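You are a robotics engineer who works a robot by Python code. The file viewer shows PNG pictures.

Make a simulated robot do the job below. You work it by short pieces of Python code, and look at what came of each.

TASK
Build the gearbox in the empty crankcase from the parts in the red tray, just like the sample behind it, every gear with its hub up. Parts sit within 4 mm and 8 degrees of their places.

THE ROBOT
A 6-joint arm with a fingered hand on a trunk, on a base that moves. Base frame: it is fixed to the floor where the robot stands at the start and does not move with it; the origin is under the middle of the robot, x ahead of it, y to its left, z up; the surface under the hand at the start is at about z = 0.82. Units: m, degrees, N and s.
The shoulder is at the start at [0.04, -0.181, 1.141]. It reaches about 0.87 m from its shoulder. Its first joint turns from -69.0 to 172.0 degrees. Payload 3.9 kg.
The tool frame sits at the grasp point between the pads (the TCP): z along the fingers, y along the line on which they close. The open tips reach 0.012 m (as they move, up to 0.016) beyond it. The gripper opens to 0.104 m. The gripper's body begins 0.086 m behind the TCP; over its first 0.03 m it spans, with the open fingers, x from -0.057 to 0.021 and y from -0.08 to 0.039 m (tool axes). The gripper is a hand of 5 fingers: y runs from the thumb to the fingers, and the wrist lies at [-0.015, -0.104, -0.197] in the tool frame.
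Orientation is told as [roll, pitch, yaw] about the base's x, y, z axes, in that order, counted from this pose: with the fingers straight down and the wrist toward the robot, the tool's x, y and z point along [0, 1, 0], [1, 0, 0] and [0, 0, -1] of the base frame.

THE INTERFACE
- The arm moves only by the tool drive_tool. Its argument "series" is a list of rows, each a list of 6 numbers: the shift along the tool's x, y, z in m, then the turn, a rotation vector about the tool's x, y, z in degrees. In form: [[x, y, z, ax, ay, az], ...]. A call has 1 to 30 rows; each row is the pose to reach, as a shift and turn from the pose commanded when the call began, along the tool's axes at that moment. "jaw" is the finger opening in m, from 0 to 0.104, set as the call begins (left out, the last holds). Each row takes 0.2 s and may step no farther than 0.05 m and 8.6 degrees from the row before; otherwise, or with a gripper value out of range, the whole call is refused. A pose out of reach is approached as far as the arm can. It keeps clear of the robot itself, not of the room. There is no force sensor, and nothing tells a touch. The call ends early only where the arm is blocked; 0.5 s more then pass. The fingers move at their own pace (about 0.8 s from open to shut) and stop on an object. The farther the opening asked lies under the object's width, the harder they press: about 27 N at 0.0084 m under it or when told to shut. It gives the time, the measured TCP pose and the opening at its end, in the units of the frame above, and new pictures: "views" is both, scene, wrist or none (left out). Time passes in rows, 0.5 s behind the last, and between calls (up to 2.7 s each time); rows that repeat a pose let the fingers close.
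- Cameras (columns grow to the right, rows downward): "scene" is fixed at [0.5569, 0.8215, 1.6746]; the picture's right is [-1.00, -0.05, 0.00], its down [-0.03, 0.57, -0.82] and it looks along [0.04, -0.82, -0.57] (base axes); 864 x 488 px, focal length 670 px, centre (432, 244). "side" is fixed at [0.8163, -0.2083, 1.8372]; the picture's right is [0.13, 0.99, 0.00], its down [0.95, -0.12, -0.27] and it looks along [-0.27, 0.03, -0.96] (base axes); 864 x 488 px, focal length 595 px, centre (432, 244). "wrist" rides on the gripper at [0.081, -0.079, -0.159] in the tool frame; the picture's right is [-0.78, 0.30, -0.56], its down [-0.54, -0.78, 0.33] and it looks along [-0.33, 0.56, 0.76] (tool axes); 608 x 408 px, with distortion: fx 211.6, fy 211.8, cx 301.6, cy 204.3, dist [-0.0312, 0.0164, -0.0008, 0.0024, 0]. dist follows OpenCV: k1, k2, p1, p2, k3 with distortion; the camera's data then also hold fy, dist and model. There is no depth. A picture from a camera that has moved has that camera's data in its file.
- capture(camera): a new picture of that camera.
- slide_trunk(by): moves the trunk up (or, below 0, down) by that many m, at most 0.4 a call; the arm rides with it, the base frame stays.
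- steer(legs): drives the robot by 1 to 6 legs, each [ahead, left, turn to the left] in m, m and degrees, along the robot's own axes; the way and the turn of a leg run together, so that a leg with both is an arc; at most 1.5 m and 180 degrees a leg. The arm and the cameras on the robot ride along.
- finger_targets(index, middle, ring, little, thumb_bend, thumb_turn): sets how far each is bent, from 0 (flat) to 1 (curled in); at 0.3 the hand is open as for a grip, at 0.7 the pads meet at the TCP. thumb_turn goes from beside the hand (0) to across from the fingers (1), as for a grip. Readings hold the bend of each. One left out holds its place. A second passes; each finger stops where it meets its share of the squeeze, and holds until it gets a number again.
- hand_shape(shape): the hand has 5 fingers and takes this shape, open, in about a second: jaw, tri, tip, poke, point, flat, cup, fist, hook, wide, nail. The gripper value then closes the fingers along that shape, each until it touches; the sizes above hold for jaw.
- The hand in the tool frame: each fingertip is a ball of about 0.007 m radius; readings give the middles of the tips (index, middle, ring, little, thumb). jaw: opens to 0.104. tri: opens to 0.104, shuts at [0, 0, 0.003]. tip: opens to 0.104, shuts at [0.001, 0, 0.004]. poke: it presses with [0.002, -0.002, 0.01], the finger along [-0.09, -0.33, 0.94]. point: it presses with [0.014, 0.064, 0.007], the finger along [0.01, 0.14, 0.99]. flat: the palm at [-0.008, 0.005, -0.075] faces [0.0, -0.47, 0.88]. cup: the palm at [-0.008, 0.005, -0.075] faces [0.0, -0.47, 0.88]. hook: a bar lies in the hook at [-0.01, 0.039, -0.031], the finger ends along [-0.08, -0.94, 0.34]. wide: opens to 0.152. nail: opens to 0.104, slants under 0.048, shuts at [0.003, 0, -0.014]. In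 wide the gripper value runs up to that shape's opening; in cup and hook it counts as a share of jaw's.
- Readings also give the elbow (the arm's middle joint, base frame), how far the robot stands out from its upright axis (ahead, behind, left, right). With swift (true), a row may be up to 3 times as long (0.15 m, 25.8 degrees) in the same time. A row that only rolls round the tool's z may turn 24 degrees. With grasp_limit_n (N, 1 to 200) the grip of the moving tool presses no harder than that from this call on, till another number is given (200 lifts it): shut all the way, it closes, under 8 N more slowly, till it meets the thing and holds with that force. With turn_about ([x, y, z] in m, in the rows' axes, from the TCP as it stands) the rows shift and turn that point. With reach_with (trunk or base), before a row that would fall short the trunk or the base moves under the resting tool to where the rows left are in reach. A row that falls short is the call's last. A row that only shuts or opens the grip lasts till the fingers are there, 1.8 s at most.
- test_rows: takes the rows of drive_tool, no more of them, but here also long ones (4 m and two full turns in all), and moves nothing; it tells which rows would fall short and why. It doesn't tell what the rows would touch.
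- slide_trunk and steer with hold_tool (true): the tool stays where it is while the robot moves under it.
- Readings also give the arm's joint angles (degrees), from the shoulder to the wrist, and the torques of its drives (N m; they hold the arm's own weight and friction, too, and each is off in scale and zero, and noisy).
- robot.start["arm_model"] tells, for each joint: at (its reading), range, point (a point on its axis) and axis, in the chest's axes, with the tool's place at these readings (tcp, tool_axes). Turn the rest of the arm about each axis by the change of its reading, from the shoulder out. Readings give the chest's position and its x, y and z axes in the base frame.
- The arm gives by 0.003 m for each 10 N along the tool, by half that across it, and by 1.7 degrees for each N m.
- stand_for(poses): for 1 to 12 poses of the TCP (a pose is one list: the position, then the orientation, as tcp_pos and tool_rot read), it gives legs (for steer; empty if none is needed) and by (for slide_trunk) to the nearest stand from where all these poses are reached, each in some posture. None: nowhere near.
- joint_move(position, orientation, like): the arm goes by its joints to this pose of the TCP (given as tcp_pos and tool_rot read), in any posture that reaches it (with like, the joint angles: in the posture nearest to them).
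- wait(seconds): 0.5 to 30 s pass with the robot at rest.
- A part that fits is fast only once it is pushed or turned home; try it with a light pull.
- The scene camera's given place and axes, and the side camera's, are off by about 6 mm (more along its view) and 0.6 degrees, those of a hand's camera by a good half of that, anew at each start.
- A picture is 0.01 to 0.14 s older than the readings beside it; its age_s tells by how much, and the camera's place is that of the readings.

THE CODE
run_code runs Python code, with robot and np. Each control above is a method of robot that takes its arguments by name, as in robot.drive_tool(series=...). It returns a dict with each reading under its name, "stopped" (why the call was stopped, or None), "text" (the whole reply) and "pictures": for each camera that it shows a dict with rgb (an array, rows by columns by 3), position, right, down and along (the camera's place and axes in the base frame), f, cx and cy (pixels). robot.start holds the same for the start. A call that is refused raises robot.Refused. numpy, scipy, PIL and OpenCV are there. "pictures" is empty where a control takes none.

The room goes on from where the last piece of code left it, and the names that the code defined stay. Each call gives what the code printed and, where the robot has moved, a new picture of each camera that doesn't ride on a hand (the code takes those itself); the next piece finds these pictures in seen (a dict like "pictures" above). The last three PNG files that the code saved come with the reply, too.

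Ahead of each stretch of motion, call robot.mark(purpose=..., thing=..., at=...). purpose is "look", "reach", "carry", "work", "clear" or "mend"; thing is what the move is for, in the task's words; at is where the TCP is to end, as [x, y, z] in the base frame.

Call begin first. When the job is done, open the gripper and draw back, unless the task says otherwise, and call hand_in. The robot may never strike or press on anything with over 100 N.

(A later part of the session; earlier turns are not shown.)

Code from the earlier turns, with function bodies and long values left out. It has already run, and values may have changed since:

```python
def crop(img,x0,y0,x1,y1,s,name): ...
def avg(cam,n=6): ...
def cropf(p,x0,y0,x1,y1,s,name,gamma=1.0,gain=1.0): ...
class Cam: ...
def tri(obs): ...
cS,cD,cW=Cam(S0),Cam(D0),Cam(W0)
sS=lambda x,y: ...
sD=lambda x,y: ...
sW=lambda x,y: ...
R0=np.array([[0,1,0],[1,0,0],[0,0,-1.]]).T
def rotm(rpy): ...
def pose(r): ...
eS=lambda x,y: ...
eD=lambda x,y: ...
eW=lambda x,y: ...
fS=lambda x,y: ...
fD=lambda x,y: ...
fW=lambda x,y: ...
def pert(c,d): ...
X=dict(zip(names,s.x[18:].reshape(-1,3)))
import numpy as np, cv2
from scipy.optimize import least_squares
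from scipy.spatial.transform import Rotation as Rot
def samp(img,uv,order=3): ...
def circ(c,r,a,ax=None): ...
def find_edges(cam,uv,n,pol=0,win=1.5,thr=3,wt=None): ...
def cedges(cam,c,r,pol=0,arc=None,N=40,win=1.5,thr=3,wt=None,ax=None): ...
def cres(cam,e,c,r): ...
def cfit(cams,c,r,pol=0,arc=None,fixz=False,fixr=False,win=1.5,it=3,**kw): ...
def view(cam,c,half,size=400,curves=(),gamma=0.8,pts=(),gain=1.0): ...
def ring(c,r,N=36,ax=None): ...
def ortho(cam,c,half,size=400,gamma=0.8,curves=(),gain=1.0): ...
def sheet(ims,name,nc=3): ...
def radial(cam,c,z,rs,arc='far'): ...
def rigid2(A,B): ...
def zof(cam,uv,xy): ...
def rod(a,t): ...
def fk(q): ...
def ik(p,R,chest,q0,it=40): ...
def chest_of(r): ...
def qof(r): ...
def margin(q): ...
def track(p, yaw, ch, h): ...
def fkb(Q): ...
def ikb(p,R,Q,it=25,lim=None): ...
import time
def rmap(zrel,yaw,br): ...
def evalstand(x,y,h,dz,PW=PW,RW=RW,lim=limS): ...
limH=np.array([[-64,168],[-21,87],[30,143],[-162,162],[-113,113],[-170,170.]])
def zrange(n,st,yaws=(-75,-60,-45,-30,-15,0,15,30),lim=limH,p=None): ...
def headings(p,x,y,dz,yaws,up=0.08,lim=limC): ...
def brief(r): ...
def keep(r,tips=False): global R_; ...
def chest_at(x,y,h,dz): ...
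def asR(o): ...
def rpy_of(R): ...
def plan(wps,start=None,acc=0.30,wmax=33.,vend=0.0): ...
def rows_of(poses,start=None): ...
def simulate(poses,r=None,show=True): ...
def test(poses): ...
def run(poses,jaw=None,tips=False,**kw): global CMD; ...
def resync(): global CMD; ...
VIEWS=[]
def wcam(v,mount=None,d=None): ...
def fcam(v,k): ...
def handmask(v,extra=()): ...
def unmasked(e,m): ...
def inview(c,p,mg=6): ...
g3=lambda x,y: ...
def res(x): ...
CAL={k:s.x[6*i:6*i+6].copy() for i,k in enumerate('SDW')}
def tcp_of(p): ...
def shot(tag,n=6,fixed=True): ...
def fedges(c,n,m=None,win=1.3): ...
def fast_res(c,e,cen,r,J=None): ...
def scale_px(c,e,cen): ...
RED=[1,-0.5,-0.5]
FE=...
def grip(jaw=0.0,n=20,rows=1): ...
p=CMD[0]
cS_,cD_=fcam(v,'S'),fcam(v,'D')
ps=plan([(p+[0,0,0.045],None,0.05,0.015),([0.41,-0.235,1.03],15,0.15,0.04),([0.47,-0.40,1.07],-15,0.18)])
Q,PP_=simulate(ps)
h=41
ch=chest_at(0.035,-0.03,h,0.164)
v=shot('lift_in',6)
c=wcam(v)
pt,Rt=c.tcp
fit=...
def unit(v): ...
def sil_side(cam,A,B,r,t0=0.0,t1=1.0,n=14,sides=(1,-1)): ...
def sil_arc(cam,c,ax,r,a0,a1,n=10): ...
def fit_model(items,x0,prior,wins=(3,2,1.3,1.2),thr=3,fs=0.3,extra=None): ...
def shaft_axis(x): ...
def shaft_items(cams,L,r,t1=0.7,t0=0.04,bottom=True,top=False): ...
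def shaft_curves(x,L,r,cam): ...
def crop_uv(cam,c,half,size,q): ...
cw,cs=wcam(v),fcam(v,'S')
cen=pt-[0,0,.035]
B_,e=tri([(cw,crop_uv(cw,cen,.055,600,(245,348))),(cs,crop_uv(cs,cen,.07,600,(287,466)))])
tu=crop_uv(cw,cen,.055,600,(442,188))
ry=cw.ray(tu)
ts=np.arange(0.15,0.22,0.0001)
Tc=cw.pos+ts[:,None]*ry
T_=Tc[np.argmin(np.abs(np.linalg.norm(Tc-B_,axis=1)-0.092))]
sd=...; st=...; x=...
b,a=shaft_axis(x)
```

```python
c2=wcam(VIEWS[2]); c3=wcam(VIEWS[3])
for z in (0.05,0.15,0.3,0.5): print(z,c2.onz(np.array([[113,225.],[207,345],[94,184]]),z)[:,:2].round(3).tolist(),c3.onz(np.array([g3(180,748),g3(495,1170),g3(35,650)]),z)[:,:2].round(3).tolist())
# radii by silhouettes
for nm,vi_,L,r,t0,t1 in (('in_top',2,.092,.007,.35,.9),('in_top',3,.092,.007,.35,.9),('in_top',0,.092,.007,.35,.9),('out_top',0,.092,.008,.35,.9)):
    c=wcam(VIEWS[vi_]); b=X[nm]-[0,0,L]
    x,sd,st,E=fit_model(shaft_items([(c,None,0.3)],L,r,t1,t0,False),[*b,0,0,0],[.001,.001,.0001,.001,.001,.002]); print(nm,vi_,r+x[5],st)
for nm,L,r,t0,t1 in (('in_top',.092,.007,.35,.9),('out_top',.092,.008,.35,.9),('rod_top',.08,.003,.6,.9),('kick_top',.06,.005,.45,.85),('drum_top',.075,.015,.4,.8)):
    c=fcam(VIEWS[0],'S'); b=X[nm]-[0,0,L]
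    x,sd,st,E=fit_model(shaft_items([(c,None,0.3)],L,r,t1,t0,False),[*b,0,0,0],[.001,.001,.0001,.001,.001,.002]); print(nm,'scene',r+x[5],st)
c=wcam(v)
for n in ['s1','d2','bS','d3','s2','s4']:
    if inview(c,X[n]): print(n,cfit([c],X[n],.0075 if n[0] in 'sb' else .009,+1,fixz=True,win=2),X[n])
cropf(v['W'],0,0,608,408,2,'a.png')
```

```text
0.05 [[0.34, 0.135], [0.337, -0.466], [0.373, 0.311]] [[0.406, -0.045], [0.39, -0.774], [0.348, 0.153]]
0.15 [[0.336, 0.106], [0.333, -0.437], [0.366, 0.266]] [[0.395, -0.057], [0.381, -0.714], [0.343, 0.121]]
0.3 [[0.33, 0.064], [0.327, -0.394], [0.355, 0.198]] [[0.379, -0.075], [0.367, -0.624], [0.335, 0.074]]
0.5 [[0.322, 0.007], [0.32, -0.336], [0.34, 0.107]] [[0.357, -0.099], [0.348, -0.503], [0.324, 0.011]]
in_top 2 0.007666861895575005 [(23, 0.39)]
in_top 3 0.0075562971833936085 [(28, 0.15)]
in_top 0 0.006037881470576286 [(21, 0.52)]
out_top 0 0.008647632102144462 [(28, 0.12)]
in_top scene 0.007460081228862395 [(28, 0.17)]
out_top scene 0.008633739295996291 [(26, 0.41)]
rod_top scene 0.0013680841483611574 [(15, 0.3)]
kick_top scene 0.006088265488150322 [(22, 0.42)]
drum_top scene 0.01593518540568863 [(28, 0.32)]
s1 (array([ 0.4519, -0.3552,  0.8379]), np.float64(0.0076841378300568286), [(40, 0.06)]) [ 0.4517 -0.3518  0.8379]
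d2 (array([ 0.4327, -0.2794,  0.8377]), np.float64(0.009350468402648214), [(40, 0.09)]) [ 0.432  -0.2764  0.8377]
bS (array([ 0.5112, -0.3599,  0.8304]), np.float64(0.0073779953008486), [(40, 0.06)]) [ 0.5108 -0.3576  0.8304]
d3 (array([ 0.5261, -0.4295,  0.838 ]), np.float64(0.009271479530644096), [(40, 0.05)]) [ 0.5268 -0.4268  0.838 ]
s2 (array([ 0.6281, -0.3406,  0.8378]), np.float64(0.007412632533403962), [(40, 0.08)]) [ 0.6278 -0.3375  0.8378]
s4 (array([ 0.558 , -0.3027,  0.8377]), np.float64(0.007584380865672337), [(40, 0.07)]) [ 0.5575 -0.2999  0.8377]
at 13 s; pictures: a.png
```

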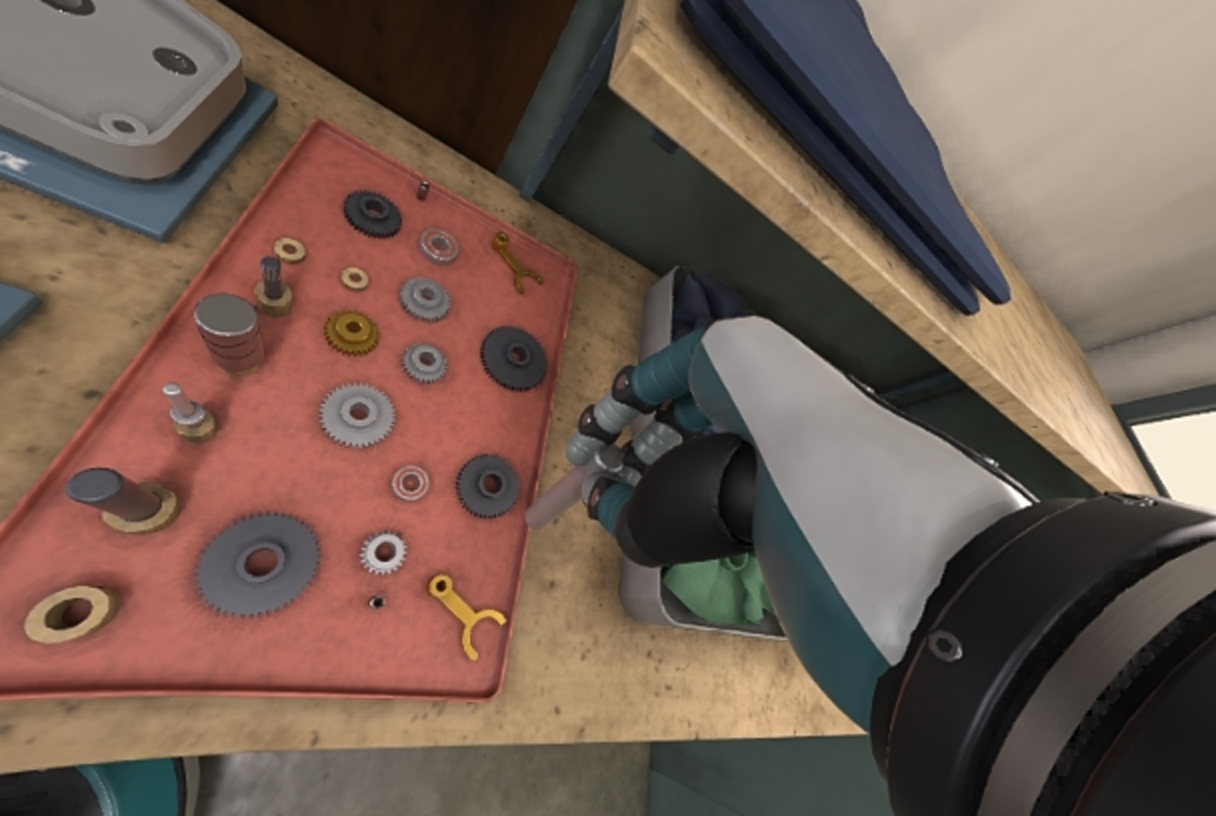

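```python
ba3=r'''
from scipy.sparse import lil_matrix
def vcam(i): return wcam(VIEWS[i],None,VIEWS[i].get('d'))
def vmask(i): return handmask(VIEWS[i],VIEWS[i].get('held',()))
def feats_of(i):
    v=VIEWS[i]; return [n for n in FE if i<GONE.get(n,1e9) and i>=BORN.get(n,0) and n not in v.get('skip',())]
def gather(c,names,m,win):
    o=[]
    for n in names:
        if not inview(c,X[n]): continue
        if abs(unit(c.pos-X[n])[2])<0.42: continue
        for k,e in enumerate(fedges(c,n,m,win)):
            if len(e)>=10: o.append((n,k,e,scale_px(c,e,X[n])))
    return o
def rob(r,fs=0.25): return np.sign(r)*np.sqrt(fs*fs*np.log1p((r/fs)**2))
def pnp(i,wins=(2.5,1.5,1.2),names=None,sp=0.002,sr=0.004,show=True):
    v=VIEWS[i]; m=vmask(i); d=np.array(v.get('d',np.zeros(6)))
    for w in wins:
        G=gather(wcam(v,None,d),names or feats_of(i),m,w)
        def f(d):
            c=wcam(v,None,d); return np.concatenate([rob(fast_res(c,e,X[n],FE[n][k][0],J),0.25 if w<2 else 1.0)/0.35 for n,k,e,J in G]+[d/np.array([sp]*3+[sr]*3)])
        s=least_squares(f,d,x_scale=1e-3); d=s.x
    v['d']=d; c=wcam(v,None,d); sd=np.sqrt(np.diag(np.linalg.inv(s.jac.T@s.jac)))
    if show: print('  pnp',i,'mm',np.round(d[:3]*1000,2),'deg',np.round(np.degrees(d[3:]),2),'sd',np.round(sd[:3]*1000,2),{n:(len(e),round(float(np.median(np.abs(fast_res(c,e,X[n],FE[n][k][0],J)))),2)) for n,k,e,J in G})
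    return c
def bundle(vi,win=1.3,sp=0.0009,sr=0.0025,planes=(),anch=(),show=True,free_f=False):
    G={'S':gather(fcam(VIEWS[0],'S'),[n for n in feats_of(0) if n not in ('m_out','d2','s4','gold')],None,win),'D':gather(fcam(VIEWS[0],'D'),[n for n in feats_of(0) if n not in('d1','d3')],None,win)}
    for i in vi: G[i]=gather(vcam(i),feats_of(i),vmask(i),win)
    names=sorted({g[0] for k in G for g in G[k]}); keys=[(n,k) for n in names for k in range(len(FE[n]))]
    o1=18+6*len(vi); o2=o1+3*len(names)
    x0=np.r_[CAL['S'],CAL['D'],CAL['W'],np.concatenate([VIEWS[i].get('d',np.zeros(6)) for i in vi]),np.concatenate([X[n] for n in names]),[FE[n][k][0] for n,k in keys]]
    def cam(x,k):
        if k=='S': return pert(cS,x[:6])
        if k=='D': return pert(cD,x[6:12])
        j=vi.index(k); return wcam(VIEWS[k],x[12:18],x[18+6*j:24+6*j])
    def blocks(x):
        B=[]
        for k in G:
            c=cam(x,k); cols=list(range(0,6)) if k=='S' else list(range(6,12)) if k=='D' else list(range(12,18))+list(range(18+6*vi.index(k),24+6*vi.index(k)))
            E=np.vstack([g[2] for g in G[k]]); ry=c.ray(E); a=0
            for n,kk,e,J in G[k]:
                j=o1+3*names.index(n); jr=o2+keys.index((n,kk)); cen=x[j:j+3]; v=ry[a:a+len(e)]; a+=len(e)
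                P=c.pos+v*((cen[2]-c.pos[2])/v[:,2])[:,None]; r=(np.linalg.norm(P[:,:2]-cen[:2],axis=1)-x[jr])*J
                B.append((rob(r)/0.35,cols+[j,j+1,j+2,jr],(k,n,r)))
        for k,i,t,uv,sg in anch:
            pt,Rt=cam(x,i).tcp; c=cam(x,k if k!='W' else i); B.append(((c.proj(Rt@VIEWS[i]['tips'][t]+pt)-uv)/sg,list(range(o1)),None))
        pr=np.r_[[.004,.004,.008,.008,.008,.008]*2,[.0025,.0025,.005,.005,.005,.005],([sp]*3+[sr]*3)*len(vi)]
        for j in range(o1): B.append((x[j:j+1]/pr[j],[j],None))
        for j in range(o1,len(x)): B.append(((x[j:j+1]-x0[j])/0.01,[j],None))
        for grp in planes:
            js=[o1+3*names.index(n)+2 for n in grp if n in names]; B.append(((x[js]-x[js].mean())/0.0001,js,None))
        return B
    B=blocks(x0); Sp=lil_matrix((sum(len(b[0]) for b in B),len(x0))); a=0
    for b in B: Sp[a:a+len(b[0]),b[1]]=1; a+=len(b[0])
    from scipy.optimize._numdiff import approx_derivative, group_columns
    Sp=Sp.tocsr(); grp=group_columns(Sp); f=lambda x:np.concatenate([b[0] for b in blocks(x)]); x=x0.copy()
    for it in range(7):
        r=f(x); Jm=approx_derivative(f,x,method='2-point',abs_step=1e-6,f0=r,sparsity=(Sp,grp)); H=(Jm.T@Jm).toarray(); dx=-np.linalg.solve(H,Jm.T@r); t=1
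        while (f(x+t*dx)**2).sum()>(r**2).sum() and t>0.01: t*=0.5
        x=x+t*dx
    sd=np.sqrt(np.diag(np.linalg.inv(H)))
    for j,k in enumerate('SDW'): CAL[k]=x[6*j:6*j+6].copy()
    for j,i in enumerate(vi): VIEWS[i]['d']=x[18+6*j:24+6*j].copy()
    sh=np.median([x[o1+3*j:o1+3*j+3]-X[n] for j,n in enumerate(names)],0)
    for n in X:
        if n not in names: X[n]=X[n]+sh
    for j,n in enumerate(names): X[n]=x[o1+3*j:o1+3*j+3].copy()
    for j,(n,k) in enumerate(keys): FE[n][k]=(x[o2+j],)+tuple(FE[n][k][1:])
    if show:
        print('shift',np.round(sh*1000,2),'mount',np.round(x[12:18]*1000,2),'sd',np.round(sd[12:18]*1000,2))
        B=blocks(x)
        for k in G:
            rr=np.concatenate([b[2][2] for b in B if b[2] and b[2][0]==k]); bad=[b[2][1] for b in B if b[2] and b[2][0]==k and np.median(np.abs(b[2][2]))>0.25]
            print(k,len(G[k]),'med',round(float(np.median(np.abs(rr))),3),'bad',bad,'' if k in 'SD'.split() or isinstance(k,str) else (np.round(VIEWS[k]['d'][:3]*1000,1),np.round(np.degrees(VIEWS[k]['d'][3:]),2)))
'''
open('ba3.py','w').write(ba3); exec(ba3)
GONE={};BORN={}
FE['bL']=[(.0165,-1,None,RED),(.0122,+1,None,RED)]; FE['fk2']=[(.004,+1,None,None)]
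X['m_out']=X['m_out']+[0,0,0]; 
VIEWS[5]['held']=[np.vstack([ring(b,.009,12),ring(b+.092*a,.009,12)]) for b,a in [((np.array([0.4715,-0.4134,0.9862])),unit([.1213,.1256,1]))]]
VIEWS[5]['d']=np.array([0,0.003,0,0,0,0.])
for i in (0,2,3,5): pnp(i,show=False)
PL=[['h_kick','h_out','h_in','h_rod','h_drum'],['h_dA','h_dB'],['ringA','ringB'],['d1','d2','d3','d4','s1','s2','s3','s4','gold'],['fk1','fk2']]
AN=[('S',0,4,(440+685/6,30+943/6),1.5),('S',0,0,(440+296/6,30+945/6),1.5),('W',0,4,sW(548,985),2),('W',2,0,g3(590,646),2),('W',2,1,g3(633,671),2)]
t0=time.time(); bundle([0,2,3,5],1.5,planes=PL,anch=AN,show=False); bundle([0,2,3,5],1.2,planes=PL,anch=AN); print(time.time()-t0)
for n in FE: print(n,X[n],np.round([f[0]*1000 for f in FE[n]],2))
```

```text
shift [ 0.26  0.12 -0.07] mount [ 1.94  1.49  8.82 -0.27  4.73  1.72] sd [0.79 0.88 1.37 1.91 1.74 2.08]
S 19 med 0.106 bad ['d3', 'ringA'] 
D 22 med 0.103 bad ['bL'] 
0 20 med 0.097 bad ['d4', 'bL', 'bL'] (array([ 0.2,  0.2, -0.2]), array([-0.06,  0.04, -0.01]))
2 9 med 0.091 bad [] (array([ 0.8, -0.5,  0. ]), array([0.04, 0.03, 0.12]))
3 2 med 0.066 bad [] (array([-0.4, -1. ,  0.5]), array([-0.03, -0.02, -0.08]))
5 17 med 0.089 bad [] (array([-0.2,  1.5, -0.3]), array([ 0.08, -0.04,  0.01]))
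11.594550132751465
h_kick [ 0.7904 -0.0851  0.8643] [11.93]
h_out [ 0.7912 -0.0262  0.8643] [14.9]
h_in [0.7918 0.0278 0.8643] [13.43]
h_rod [0.7375 0.0014 0.8642] [9.95]
h_drum [0.7279 0.0276 0.8643] [11.95]
h_dA [ 0.6961 -0.0998  0.8781] [4.9]
h_dB [0.6981 0.064  0.8781] [4.93]
d1 [ 0.6737 -0.4253  0.8376] [8.77]
d2 [ 0.4323 -0.2765  0.8376] [9.31]
d3 [ 0.5262 -0.4268  0.8376] [9.15]
d4 [ 0.7723 -0.2441  0.8376] [9.05]
s1 [ 0.4515 -0.3525  0.8376] [7.61]
s2 [ 0.6282 -0.3375  0.8376] [7.46]
s3 [ 0.6989 -0.3183  0.8376] [7.5]
s4 [ 0.5579 -0.2997  0.8376] [7.57]
gold [ 0.6322 -0.2704  0.8376] [5.84]
ringA [ 0.6892 -0.254   0.8279] [5.26]
ringB [ 0.6901 -0.1989  0.8279] [5.17]
fk1 [ 0.4323 -0.4017  0.8375] [4.19]
m_out [0.4793 0.0414 0.939 ] [16.41 12.39]
bL [ 0.7707 -0.313   0.8325] [16.43 11.31]
fk2 [ 0.8179 -0.3741  0.8375] [3.89]
at 13 s; pictures: none, as the robot has not moved
```

```python
def leg(x,y,h):
    bx,by,bh=R_['robot x, y, heading']; bx-=BOFF[0]; by-=BOFF[1]; bh-=BOFF[2]
    th=np.radians(h-bh); d=Rot.from_euler('z',-bh,degrees=True).as_matrix()[:2,:2]@np.array([x-bx,y-by])
    V=np.array([[np.sin(th),-(1-np.cos(th))],[1-np.cos(th),np.sin(th)]])/th if abs(th)>1e-4 else np.eye(2)
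    return [round(float(t),4) for t in np.r_[np.linalg.solve(V,d),h-bh]]
BOFF=[0,0,0]
BOFF=[0.0014,0.0055,-0.2]; L_=leg(0.02,-0.03,42); BOFF=[0,0,0]; print(L_)
r=keep(robot.steer(legs=[L_]),True); resync(); print(r['chest position'],r['chest axes'])
v=shot('turned',6)
cropf(v['W'],0,0,608,408,2,'a.png')
```

```text
[0.0081, -0.036, 42.0]
t 15.7 tcp [0.6378, -0.0101, 1.073] [-0.1, -0.1, 27.3] w 0.0027 stop None q [-28.1, 114.3, 120.8, 46.3, -38.7, 85.2] base [0.0179, -0.0295, 42.1] chest z 1.3078
bend [0.65, 0.72, 1.0, 1.0, 0.71, 1.0] tips [[0.0114, 0.0119, 0.0036], [-0.0113, 0.0014, 0.0006], [-0.0244, -0.0047, -0.065], [-0.037, -0.0053, -0.0709], [-0.0029, -0.0007, 0.0001]]
[0.0034, -0.052, 1.3078] [[0.7413, 0.6711, -0.0069], [-0.6711, 0.7414, 0.0038], [0.0077, 0.0019, 1.0]]
  view 6 turned settled [ 0.6386 -0.0096  1.0723] [-0.18  0.08 27.19] off cmd mm [ 0.8  0.5 -0.7]
at 16 s; pictures: scene, side, a.png
```

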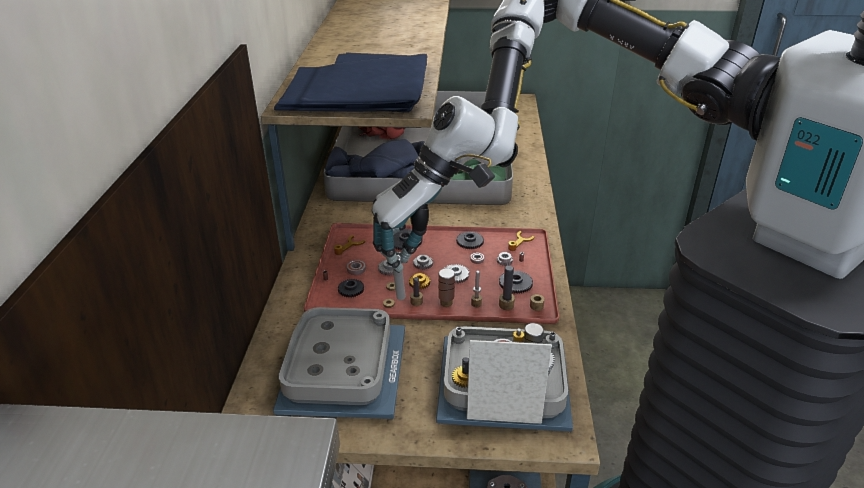

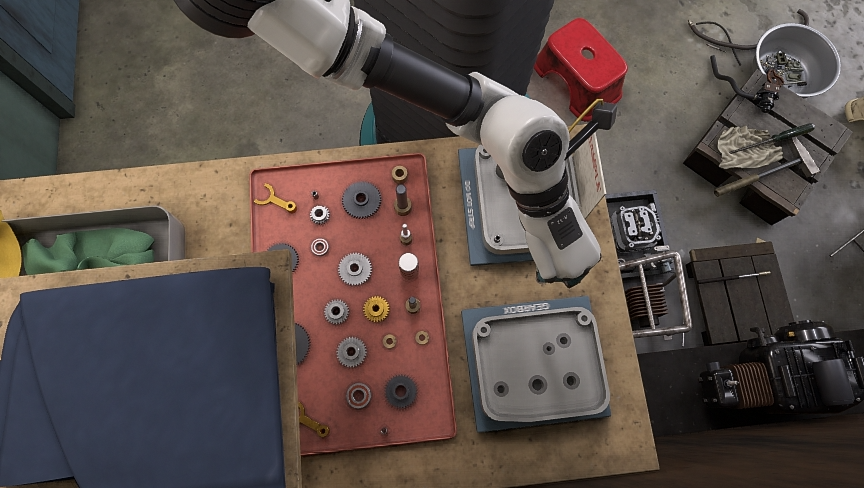

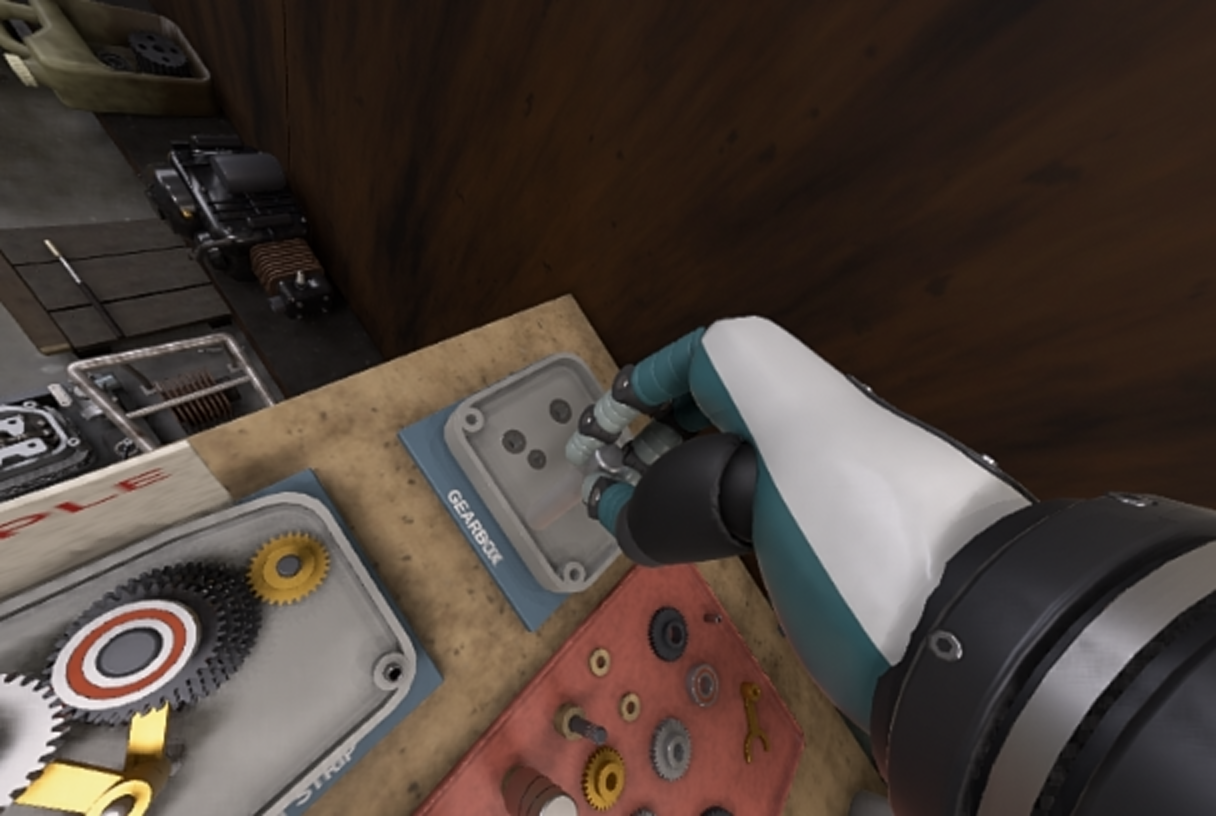

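```python
fit2=r'''
def hframe(i):
    pt,Rt=vcam(i).tcp; return pt,Rt@R0.T
def inhand(c,i):
    pt,RH=hframe(i); c=c.copy(); c.pos=RH.T@(c.pos-pt); c.R=c.R@RH; return c
def upright(a,yaw):
    """hand-frame rotation that sets the hand-frame axis a plumb"""
    a=unit(a); k=np.cross(a,[0,0,1.]); s=np.linalg.norm(k)
    return Rot.from_euler('z',yaw,degrees=True).as_matrix()@Rot.from_rotvec(k/max(s,1e-12)*np.arcsin(s)).as_matrix()
def pose_for(b,a,yaw,at):
    RH=upright(a,yaw); return np.asarray(at)-RH@b,RH@R0
'''
open('fit2.py','w').write(fit2); exec(fit2)
GONE['in_top']=4
pnp(6); bundle([0,2,3,5,6],1.2,planes=PL,anch=AN)
cams=[(inhand(vcam(5),5),None,0.25),(inhand(fcam(VIEWS[5],'S'),5),None,0.6),(inhand(fcam(VIEWS[6],'S'),6),None,0.6)]
x0=[0.0037,-0.0125,-0.086,0.082,0.148,0]
it=shaft_items(cams,0.092,0.007,0.62)+[(cams[0][0],None,lambda x,c:sil_arc(c,shaft_axis(x)[0]+.092*shaft_axis(x)[1],shaft_axis(x)[1],.0068,110,200,8),0,None,0.3)]
x,sd,st,E=fit_model(it,x0,[.01,.01,.01,.2,.2,.0003]); print(x,sd*1000,st); xin=x
ims=[view(c,[0.005,-0.005,-0.04],0.055,500,shaft_curves(x,.092,.007,c)) for c in [cams[0][0],inhand(vcam(6),6),cams[2][0]]]
sheet(ims,'a.png')
b,a=shaft_axis(x); ch=chest_of(R_)
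for yw in (10,20,30):
    out=[]
    for at in ([0.73,0.0,0.965],[*X['h_in'][:2],0.88],[*X['h_in'][:2],0.845]):
        p,R=pose_for(b,a,yw,at); q,e,P=ik(p,R,ch,[35,30,85,15,-85,15]); out.append((np.round(q).tolist(),round(e,4),np.round(P[2],2).tolist()))
    print(yw,np.round(rpy_of(R),1),out)
```

```text
pnp 6 mm [-0.48 -0.13 -0.32] deg [-0.02 -0.09  0.04] sd [0.24 0.12 0.19] {'h_in': (31, 0.08), 'h_rod': (32, 0.05), 'h_drum': (32, 0.05), 'h_dA': (32, 0.09), 'h_dB': (32, 0.05), 'd4': (28, 0.11), 's3': (31, 0.23), 'gold': (32, 0.18), 'ringA': (32, 0.16), 'ringB': (32, 0.06), 'm_out': (32, 0.55), 'bL': (32, 0.09), 'fk2': (32, 0.08)}
shift [ 0.25  0.05 -0.09] mount [ 1.91  1.52  8.87 -0.41  4.63  1.55] sd [0.77 0.84 1.28 1.68 1.55 1.83]
S 19 med 0.106 bad ['d3'] 
D 22 med 0.113 bad ['m_out', 'bL'] 
0 20 med 0.094 bad ['bL', 'bL'] (array([ 0.3,  0.3, -0.1]), array([-0.05,  0.05, -0.03]))
2 9 med 0.093 bad [] (array([ 0.8, -0.5, -0. ]), array([0.06, 0.03, 0.12]))
3 2 med 0.061 bad [] (array([-0.3, -1. ,  0.5]), array([-0.02, -0.02, -0.08]))
5 17 med 0.093 bad [] (array([-0.1,  1.5, -0.2]), array([ 0.1 , -0.03, -0.  ]))
6 15 med 0.091 bad [] (array([-0.1,  0. , -0.1]), array([-0.02, -0.05,  0.02]))
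[ 0.0029 -0.0116 -0.084   0.109   0.141   0.0004] [0.1564 0.1659 0.3362 3.7237 3.1392 0.0627] [(23, 0.43), (7, 0.21), (26, 0.41), (7, 0.21), (25, 0.4), (7, 0.37), (7, 0.6)]
10 [ 8.  -6.2  9.6] [([23.0, 36.0, 102.0, 18.0, -83.0, 38.0], np.float64(0.0), [0.38, -0.21, 1.07]), ([31.0, 26.0, 75.0, 11.0, -65.0, 29.0], np.float64(0.0), [0.38, -0.15, 1.07]), ([30.0, 25.0, 70.0, 10.0, -59.0, 29.0], np.float64(0.0), [0.38, -0.14, 1.06])]
20 [ 8.  -6.2 19.6] [([21.0, 41.0, 101.0, 30.0, -78.0, 31.0], np.float64(0.0), [0.38, -0.24, 1.09]), ([31.0, 30.0, 74.0, 22.0, -63.0, 17.0], np.float64(0.0), [0.39, -0.16, 1.08]), ([30.0, 28.0, 70.0, 22.0, -58.0, 16.0], np.float64(0.0), [0.38, -0.16, 1.07])]
30 [ 8.  -6.2 29.6] [([21.0, 46.0, 100.0, 41.0, -74.0, 22.0], np.float64(0.0), [0.39, -0.26, 1.1]), ([33.0, 32.0, 72.0, 33.0, -63.0, 4.0], np.float64(0.0), [0.4, -0.17, 1.09]), ([32.0, 31.0, 67.0, 33.0, -58.0, 2.0], np.float64(0.0), [0.39, -0.17, 1.08])]
at 16 s; pictures: a.png
```

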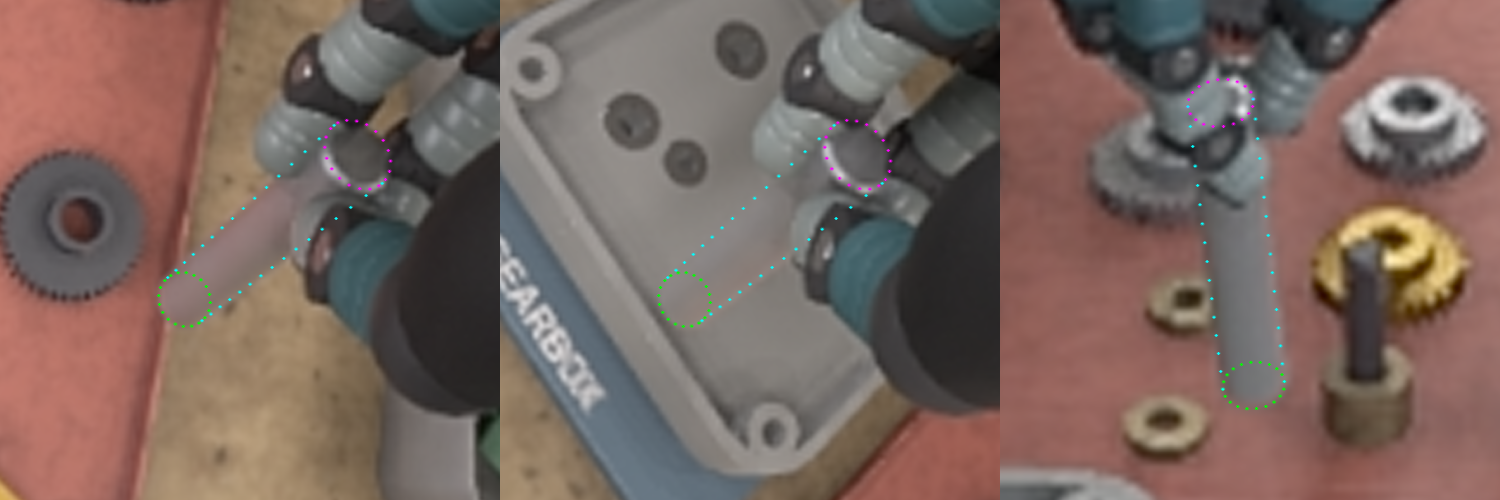

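```python
p,R=pose_for(b,a,15,[0.735,0.003,0.965]); q,e,P=ik(p,R,ch,[35,30,85,15,-85,15])
Qs=qof(R_)+(q-qof(R_))*np.linspace(0,1,7)[:,None]; tp,tR,PPb,_=fkb(Qs); print(np.round(tp@ch[1].T+ch[0],2).T.tolist())
like=[float(t) for t in np.insert(q,2,0)]
r=keep(robot.joint_move(position=[float(t) for t in p],orientation=[float(t) for t in rpy_of(R)],like=like),True); CMD=(p,R)
v=shot('swing',6); i=len(VIEWS)-1
def held_cyl(i,b,a,L,r):
    pt,RH=hframe(i); return [np.vstack([ring(b,r,12,a),ring(b+L*a,r,12,a)])@RH.T+pt]
v['held']=held_cyl(i,b,a,.092,.009); pnp(i)
sheet([view(c,[0.005,-0.005,-0.04],0.055,500,shaft_curves(xin,.092,.007,c)) for c in [inhand(vcam(i),i),inhand(fcam(v,'S'),i)]],'a.png',2)
```

```text
[[0.64, 0.68, 0.72, 0.73, 0.74, 0.74, 0.72], [-0.01, -0.04, -0.07, -0.09, -0.09, -0.06, -0.0], [1.08, 1.1, 1.11, 1.11, 1.09, 1.06, 1.05]]
Traceback (most recent call last):
  File "code40", line 5, in <module>
    r=keep(robot.joint_move(position=[float(t) for t in p],orientation=[float(t) for t in rpy_of(R)],like=like),True); CMD=(p,R)
           ~~~~~~~~~~~~~~~~^^^^^^^^^^^^^^^^^^^^^^^^^^^^^^^^^^^^^^^^^^^^^^^^^^^^^^^^^^^^^^^^^^^^^^^^^^^^^^^^^^^^
Refused: it found no way there; nothing moved
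at 16 s; pictures: scene, side
```

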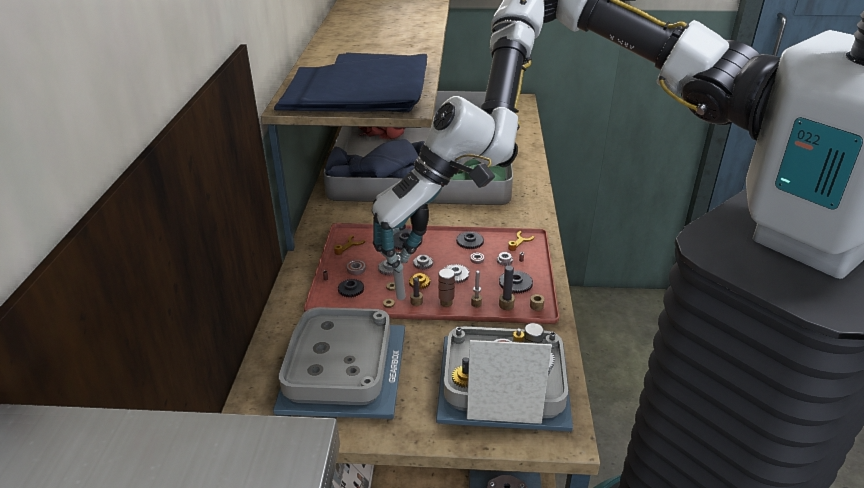

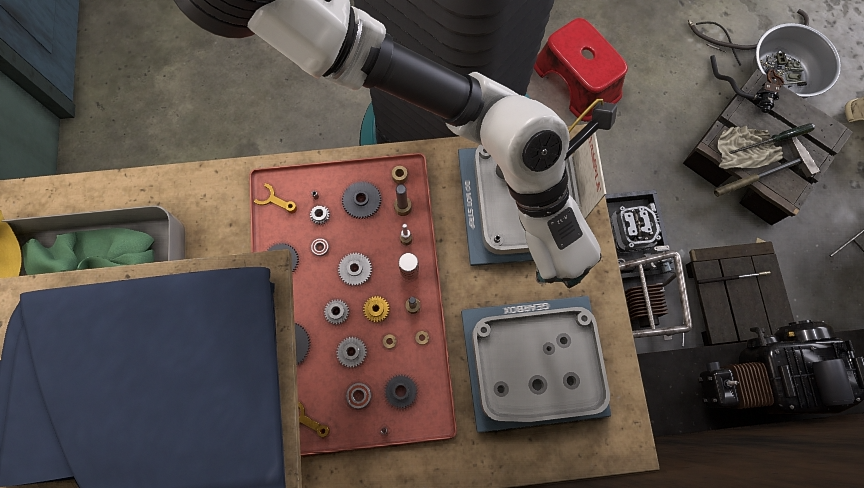

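```python
qa=qof(R_)
for tgt,o in (([0.70,-0.02,1.07],[0,0,20]),([0.68,-0.04,1.07],[0,0,20]),([0.66,-0.02,1.07],[0,0,27]),([0.68,-0.06,1.05],[0,0,15]),([0.70,-0.05,1.07],rpy_of(R)),([0.66,-0.04,1.07],rpy_of(R))):
    q,e,P=ik(np.array(tgt),rotm(o),ch,[20,40,100,25,-85,25])
    Qs=qa+(q-qa)*np.linspace(0,1,9)[:,None]; tp,tR,PPb,_=fkb(Qs); tw=tp@ch[1].T+ch[0]
    print(tgt,np.round(o),np.round(q),round(e,4),'max dev',np.round(np.linalg.norm(tw-(tw[0]+(tw[-1]-tw[0])*np.linspace(0,1,9)[:,None]),axis=1).max(),3),'tilt',np.round(max(np.degrees(np.arccos(-(ch[1]@r)[2,2])) for r in tR)),'zmin',tw[:,2].min().round(3))
t=robot.test_rows(series=rows_of([pose_for(b,a,15,[*X['h_in'][:2],0.87])])); print(t['text'])
```

```text
[0.7, -0.02, 1.07] [ 0  0 20] [ 27.  38. 103.  25. -94.  26.] 0.0 max dev 0.115 tilt 12.0 zmin 1.07
[0.68, -0.04, 1.07] [ 0  0 20] [ 19.  46. 110.  31. -92.  33.] 0.0 max dev 0.087 tilt 10.0 zmin 1.07
[0.66, -0.02, 1.07] [ 0  0 27] [ 19.  45. 114.  34. -92.  28.] 0.0 max dev 0.085 tilt 8.0 zmin 1.07
[0.68, -0.06, 1.05] [ 0  0 15] [ 13.  50. 111.  31. -88.  39.] 0.0 max dev 0.077 tilt 9.0 zmin 1.05
[0.7, -0.05, 1.07] [ 8. -6. 15.] [  9.  58. 111.  37. -73.  48.] 0.0 max dev 0.057 tilt 10.0 zmin 1.07
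[0.66, -0.04, 1.07] [ 8. -6. 15.] [  1.  63. 120.  35. -73.  58.] 0.0 max dev 0.037 tilt 10.0 zmin 1.07
would fall short: row 1 (row 1: joint 6 at its end (1 is at the shoulder); short by 0.04 m and 3.0 degrees; another posture of the arm reaches the last pose; with reach_with the robot looks for a place from which the rows are in reach)
fingertips at the last pose, as now bent (base frame): [[0.791, 0.039, 0.953], [0.786, 0.015, 0.951], [0.779, -0.01, 1.014], [0.782, -0.023, 1.018], [0.781, 0.022, 0.953]]
at 16 s; pictures: scene, side
```

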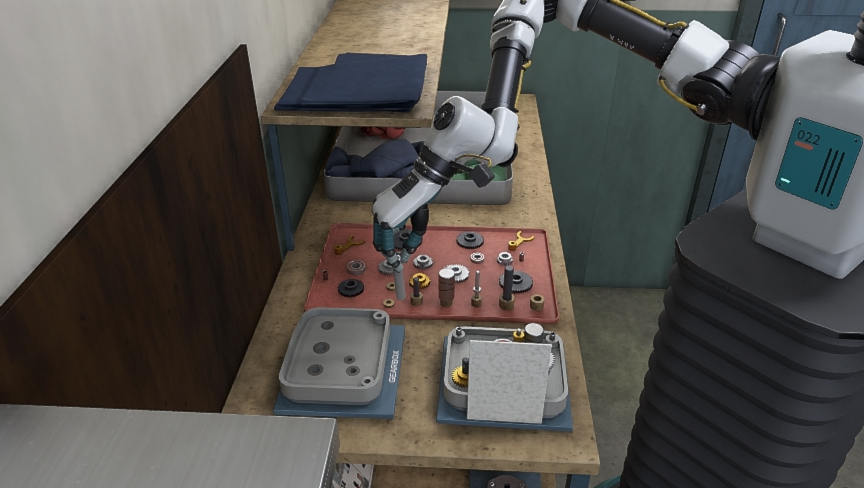

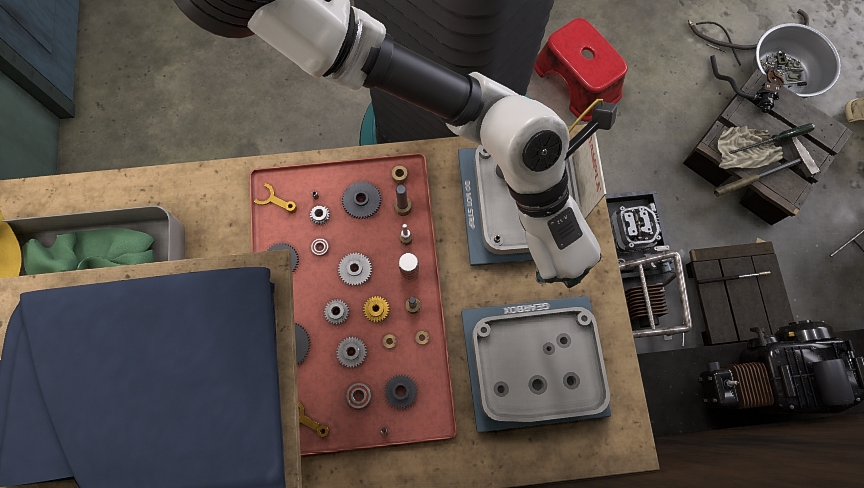

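```python
def jmove(tgt,o,seed):
    global CMD
    Rr=asR(o); q,e,P=ik(np.array(tgt,float),Rr,chest_of(R_),seed)
    try:
        r=keep(robot.joint_move(position=[float(t) for t in tgt],orientation=[float(t) for t in rpy_of(Rr)],like=[float(t) for t in np.insert(q,2,0)]),True); CMD=(np.array(tgt,float),Rr); return True
    except robot.Refused as ex:
        print('refused',tgt,ex); return False
for tgt,o in (([0.70,-0.05,1.07],R),([0.68,-0.04,1.08],R),([0.66,-0.04,1.08],R),([0.66,-0.03,1.08],[0,0,25])):
    if jmove(tgt,o,[10,55,112,35,-75,45]): break
```

```text
refused [0.7, -0.05, 1.07] it found no way there; nothing moved
refused [0.68, -0.04, 1.08] it found no way there; nothing moved
t 18.1 tcp [0.6594, -0.0419, 1.0801] [8.1, -6.1, 14.5] w 0.0028 stop None q [0.5, 66.9, 121.4, 37.4, -72.1, 60.9] base [0.0179, -0.0295, 42.0] chest z 1.3086
bend [0.65, 0.72, 1.0, 1.0, 0.71, 1.0] tips [[0.0114, 0.0119, 0.0036], [-0.0113, 0.0014, 0.0006], [-0.0244, -0.0047, -0.065], [-0.037, -0.0053, -0.0709], [-0.0029, -0.0007, 0.0001]]
at 18 s; pictures: scene, side
```

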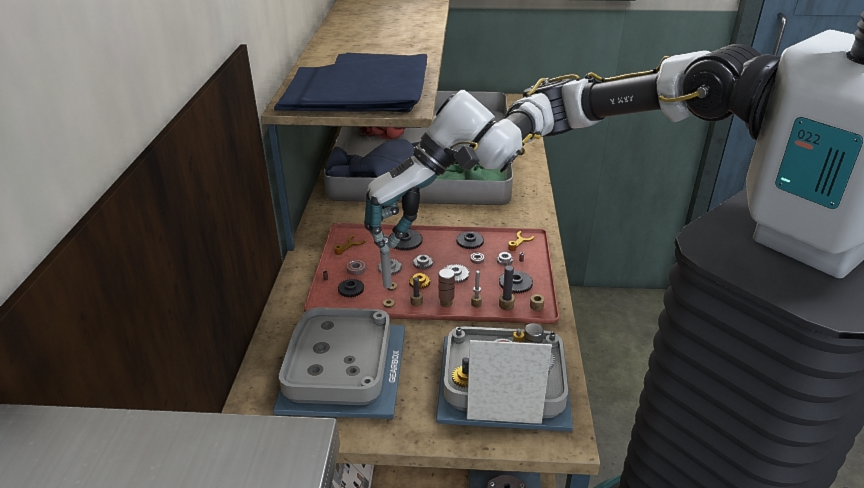

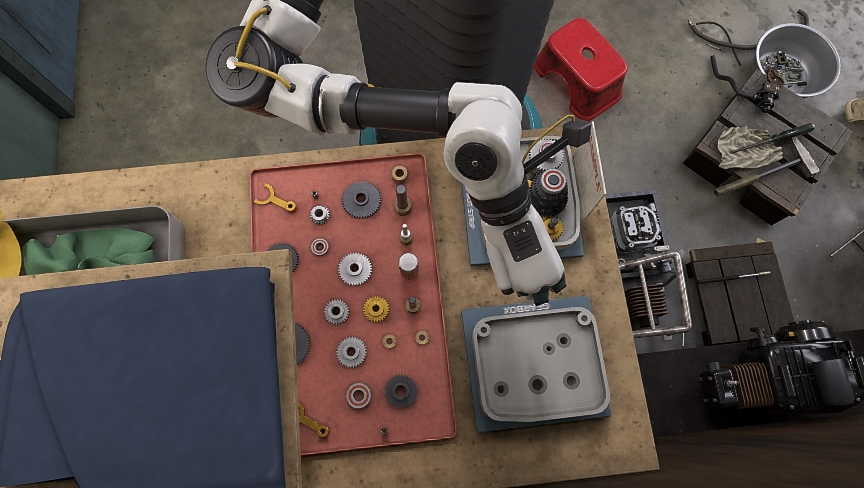

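```python
def held_cyl(i,b,a,L,r):
    pt,RH=hframe(i); return [np.vstack([ring(b,r,12,a),ring(b+L*a,r,12,a)])@RH.T+pt]
v=shot('swing',4); i=len(VIEWS)-1; v['held']=held_cyl(i,b,a,.092,.009); pnp(i)
ims=[view(c,[0.005,-0.005,-0.04],0.055,450,shaft_curves(xin,.092,.007,c)) for c in [inhand(vcam(i),i),inhand(fcam(v,'S'),i)]]
H=X['h_in']; p1,R1=pose_for(b,a,15,H+[-0.005,-0.002,0.07]); p2,_=pose_for(b,a,15,H+[0,0,0.008])
ps=plan([(p1,R1,0.16,0.04),(p2,R1,0.07)]); simulate(ps); run(ps)
v=shot('pre_hole_in',8); i=len(VIEWS)-1; v['held']=held_cyl(i,b,a,.092,.009); pnp(i)
ims+=[view(c,[0.005,-0.005,-0.06],0.05,450,shaft_curves(xin,.092,.007,c)) for c in [inhand(vcam(i),i),inhand(fcam(v,'S'),i)]]
sheet(ims,'a.png',2)
```

```text
view 7 swing settled [ 0.6591 -0.0413  1.0795] [ 7.98 -6.06 14.59] off cmd mm [-0.9 -1.3 -0.5]
  pnp 7 mm [ 0.14 -0.86 -0.17] deg [-0.03 -0.04 -0.05] sd [0.38 0.31 0.29] {'h_out': (23, 0.07), 'h_in': (32, 0.06), 'h_rod': (32, 0.08), 'h_drum': (32, 0.06), 'h_dA': (32, 0.08), 'h_dB': (32, 0.11), 'd4': (32, 0.11), 's3': (32, 0.06), 'gold': (32, 0.15), 'ringA': (32, 0.08), 'ringB': (32, 0.1), 'bL': (32, 0.13)}
rows 10 err 0.0 qmin [  6.  27.  73.  16. -81.  23.] qmax [ 32.  58. 118.  35. -63.  53.] step 9.0 elbow zmin 1.072
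t 20.7 tcp [0.7805, 0.0229, 0.9566] [8.1, -6.0, 14.5] w 0.0028 stop None q [30.5, 27.9, 75.0, 16.4, -63.7, 23.3] base [0.0179, -0.0295, 42.0] chest z 1.308
  off cmd mm [-0.2 -1.7  0.3] deg [ 0.03  0.17 -0.06]
  view 8 pre_hole_in settled [0.7798 0.0238 0.9546] [ 7.96 -5.92 14.55] off cmd mm [-0.9 -0.8 -1.7]
  pnp 8 mm [ 0.96 -1.04  0.88] deg [-0.09 -0.09 -0.01] sd [0.27 0.22 0.32] {'h_kick': (32, 0.08), 'h_out': (21, 0.1), 'h_in': (23, 0.12), 'h_rod': (32, 0.11), 'h_drum': (32, 0.07), 'h_dB': (32, 0.3)}
at 21 s; pictures: scene, side, a.png
```

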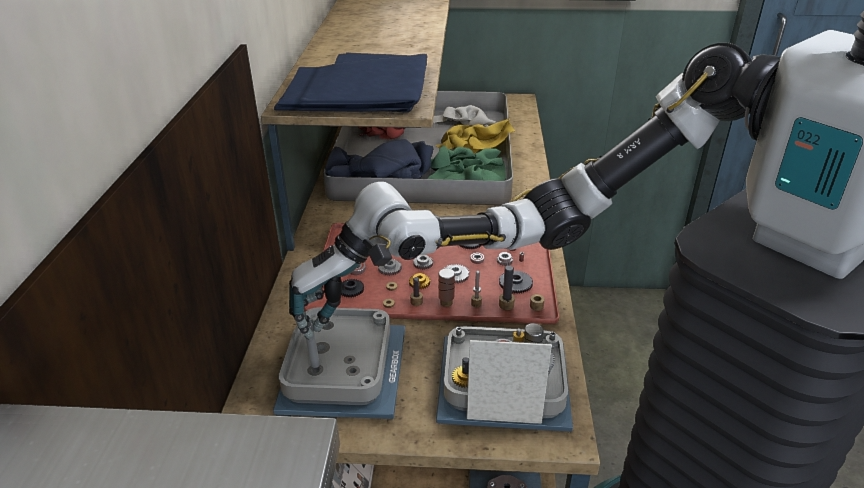

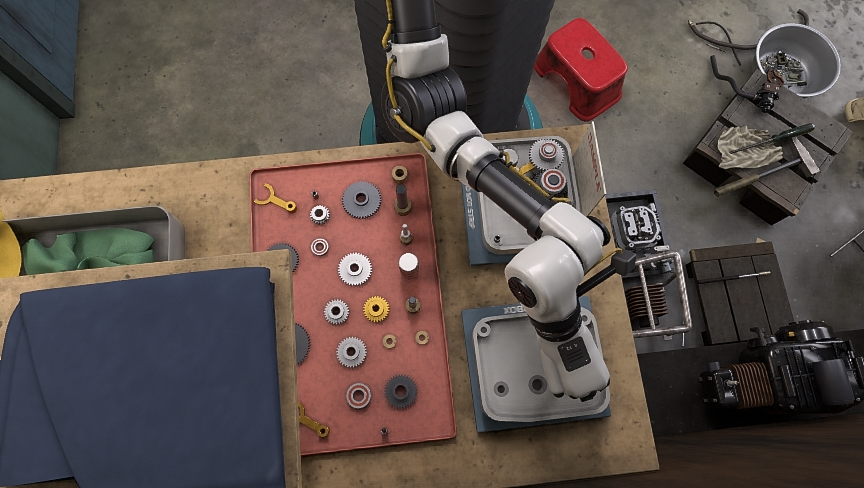

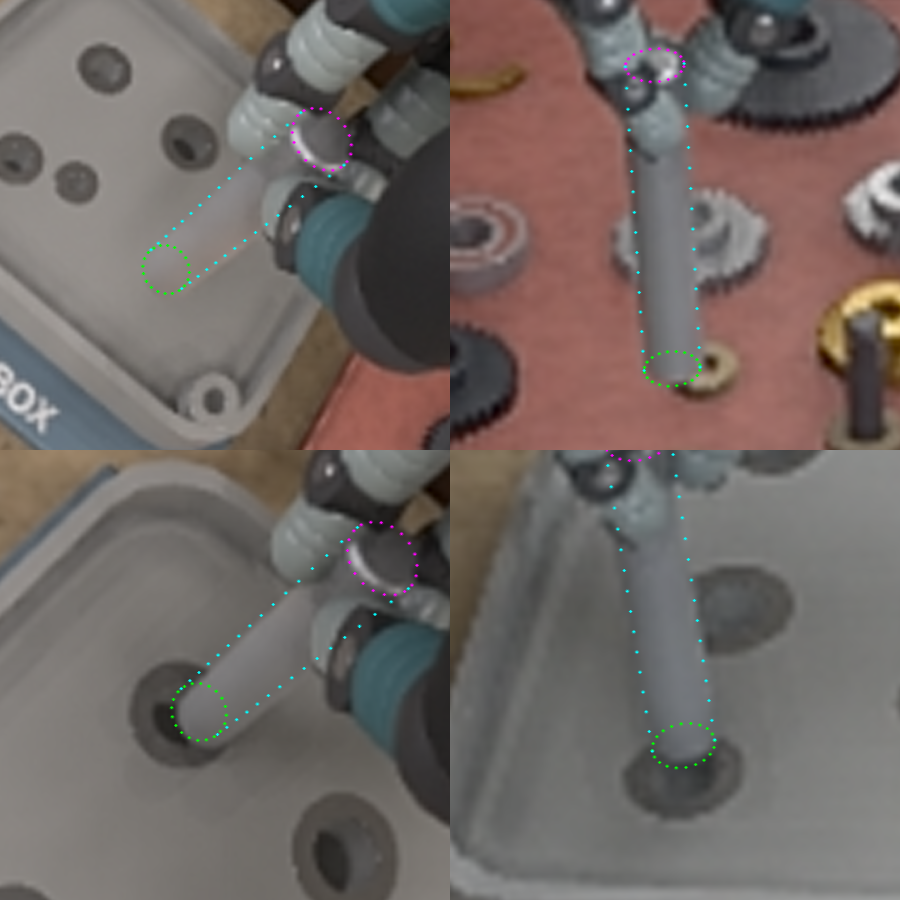

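```python
bundle([0,2,3,5,6,7,8],1.2,planes=PL,anch=AN)
i=8; v=VIEWS[i]; cw,cs=vcam(i),fcam(v,'S'); pt,RH=hframe(i); H=X['h_in']
bw=RH@b+pt; aw=RH@a
def fit_shaft_w(cw,cs,bw,aw,L,r,t1=0.62,pol=0,top=True,pr=(.003,.003,.001,.05,.05,.0002),mw=None):
    it=shaft_items([(cw,mw,0.25),(cs,None,0.35)],L,r,t1)
    if top: it+=[(cw,None,lambda x,c:sil_arc(c,shaft_axis(x)[0]+L*shaft_axis(x)[1],shaft_axis(x)[1],r+x[5]-.0002,110,200,8),0,None,0.3)]
    return fit_model(it,[*bw,aw[0]/aw[2],aw[1]/aw[2],0],pr,wins=(2.5,1.5,1.2,1.2),thr=2.5)
x,sd,st,E=fit_shaft_w(cw,cs,bw,aw,.092,.0072)
print('pred',(bw-H)*1000,aw,'fit',(x[:3]-H)*1000,x[3:],sd*1000,st)
sheet([view(cw,H+[0,0,.02],0.03,600,shaft_curves(x,.092,.007,cw)+[ring(H,.0075),ring(H,.0135)],pts=np.vstack([E[0],E[1]]),gamma=1.0,gain=1.5),view(cs,H+[0,0,.02],0.035,600,shaft_curves(x,.092,.007,cs)+[ring(H,.0075),ring(H,.0135)],pts=np.vstack([E[2],E[3]]),gamma=1.0,gain=1.5)],'a.png',2)
```

```text
shift [0.16 0.6  0.02] mount [ 1.98  1.42  8.7  -1.16  4.91  2.79] sd [0.75 0.8  1.2  1.45 1.43 1.53]
S 19 med 0.107 bad ['d3', 'bL'] 
D 22 med 0.112 bad ['m_out', 'bL'] 
0 20 med 0.097 bad ['gold', 'bL', 'bL'] (array([ 0.2,  0.4, -0.2]), array([-0.03,  0.06, -0.02]))
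2 8 med 0.116 bad [] (array([ 0.7, -0.4, -0.1]), array([0.05, 0.03, 0.12]))
3 2 med 0.062 bad [] (array([-0.4, -1. ,  0.4]), array([-0.01, -0.01, -0.08]))
5 17 med 0.094 bad [] (array([ 0.1,  1.6, -0.3]), array([ 0.12, -0.02,  0.01]))
6 15 med 0.095 bad [] (array([-0.4,  0.4, -0.2]), array([ 0.  , -0.03,  0.04]))
7 13 med 0.082 bad [] (array([-0. , -0.4, -0.3]), array([-0.01,  0.01, -0.04]))
8 6 med 0.073 bad [] (array([ 0.6, -0.3,  0.8]), array([-0.05, -0.06,  0.02]))
pred [-0.2627 -2.2001  7.0661] [0.0028 0.003  1.    ] fit [-0.4902 -4.4695  7.7814] [0.0153 0.0293 0.0001] [0.171  0.1154 0.2675 3.3673 2.8738 0.0556] [(27, 0.28), (7, 0.16), (26, 0.64), (7, 0.16), (7, 0.64)]
at 21 s; pictures: a.png
```

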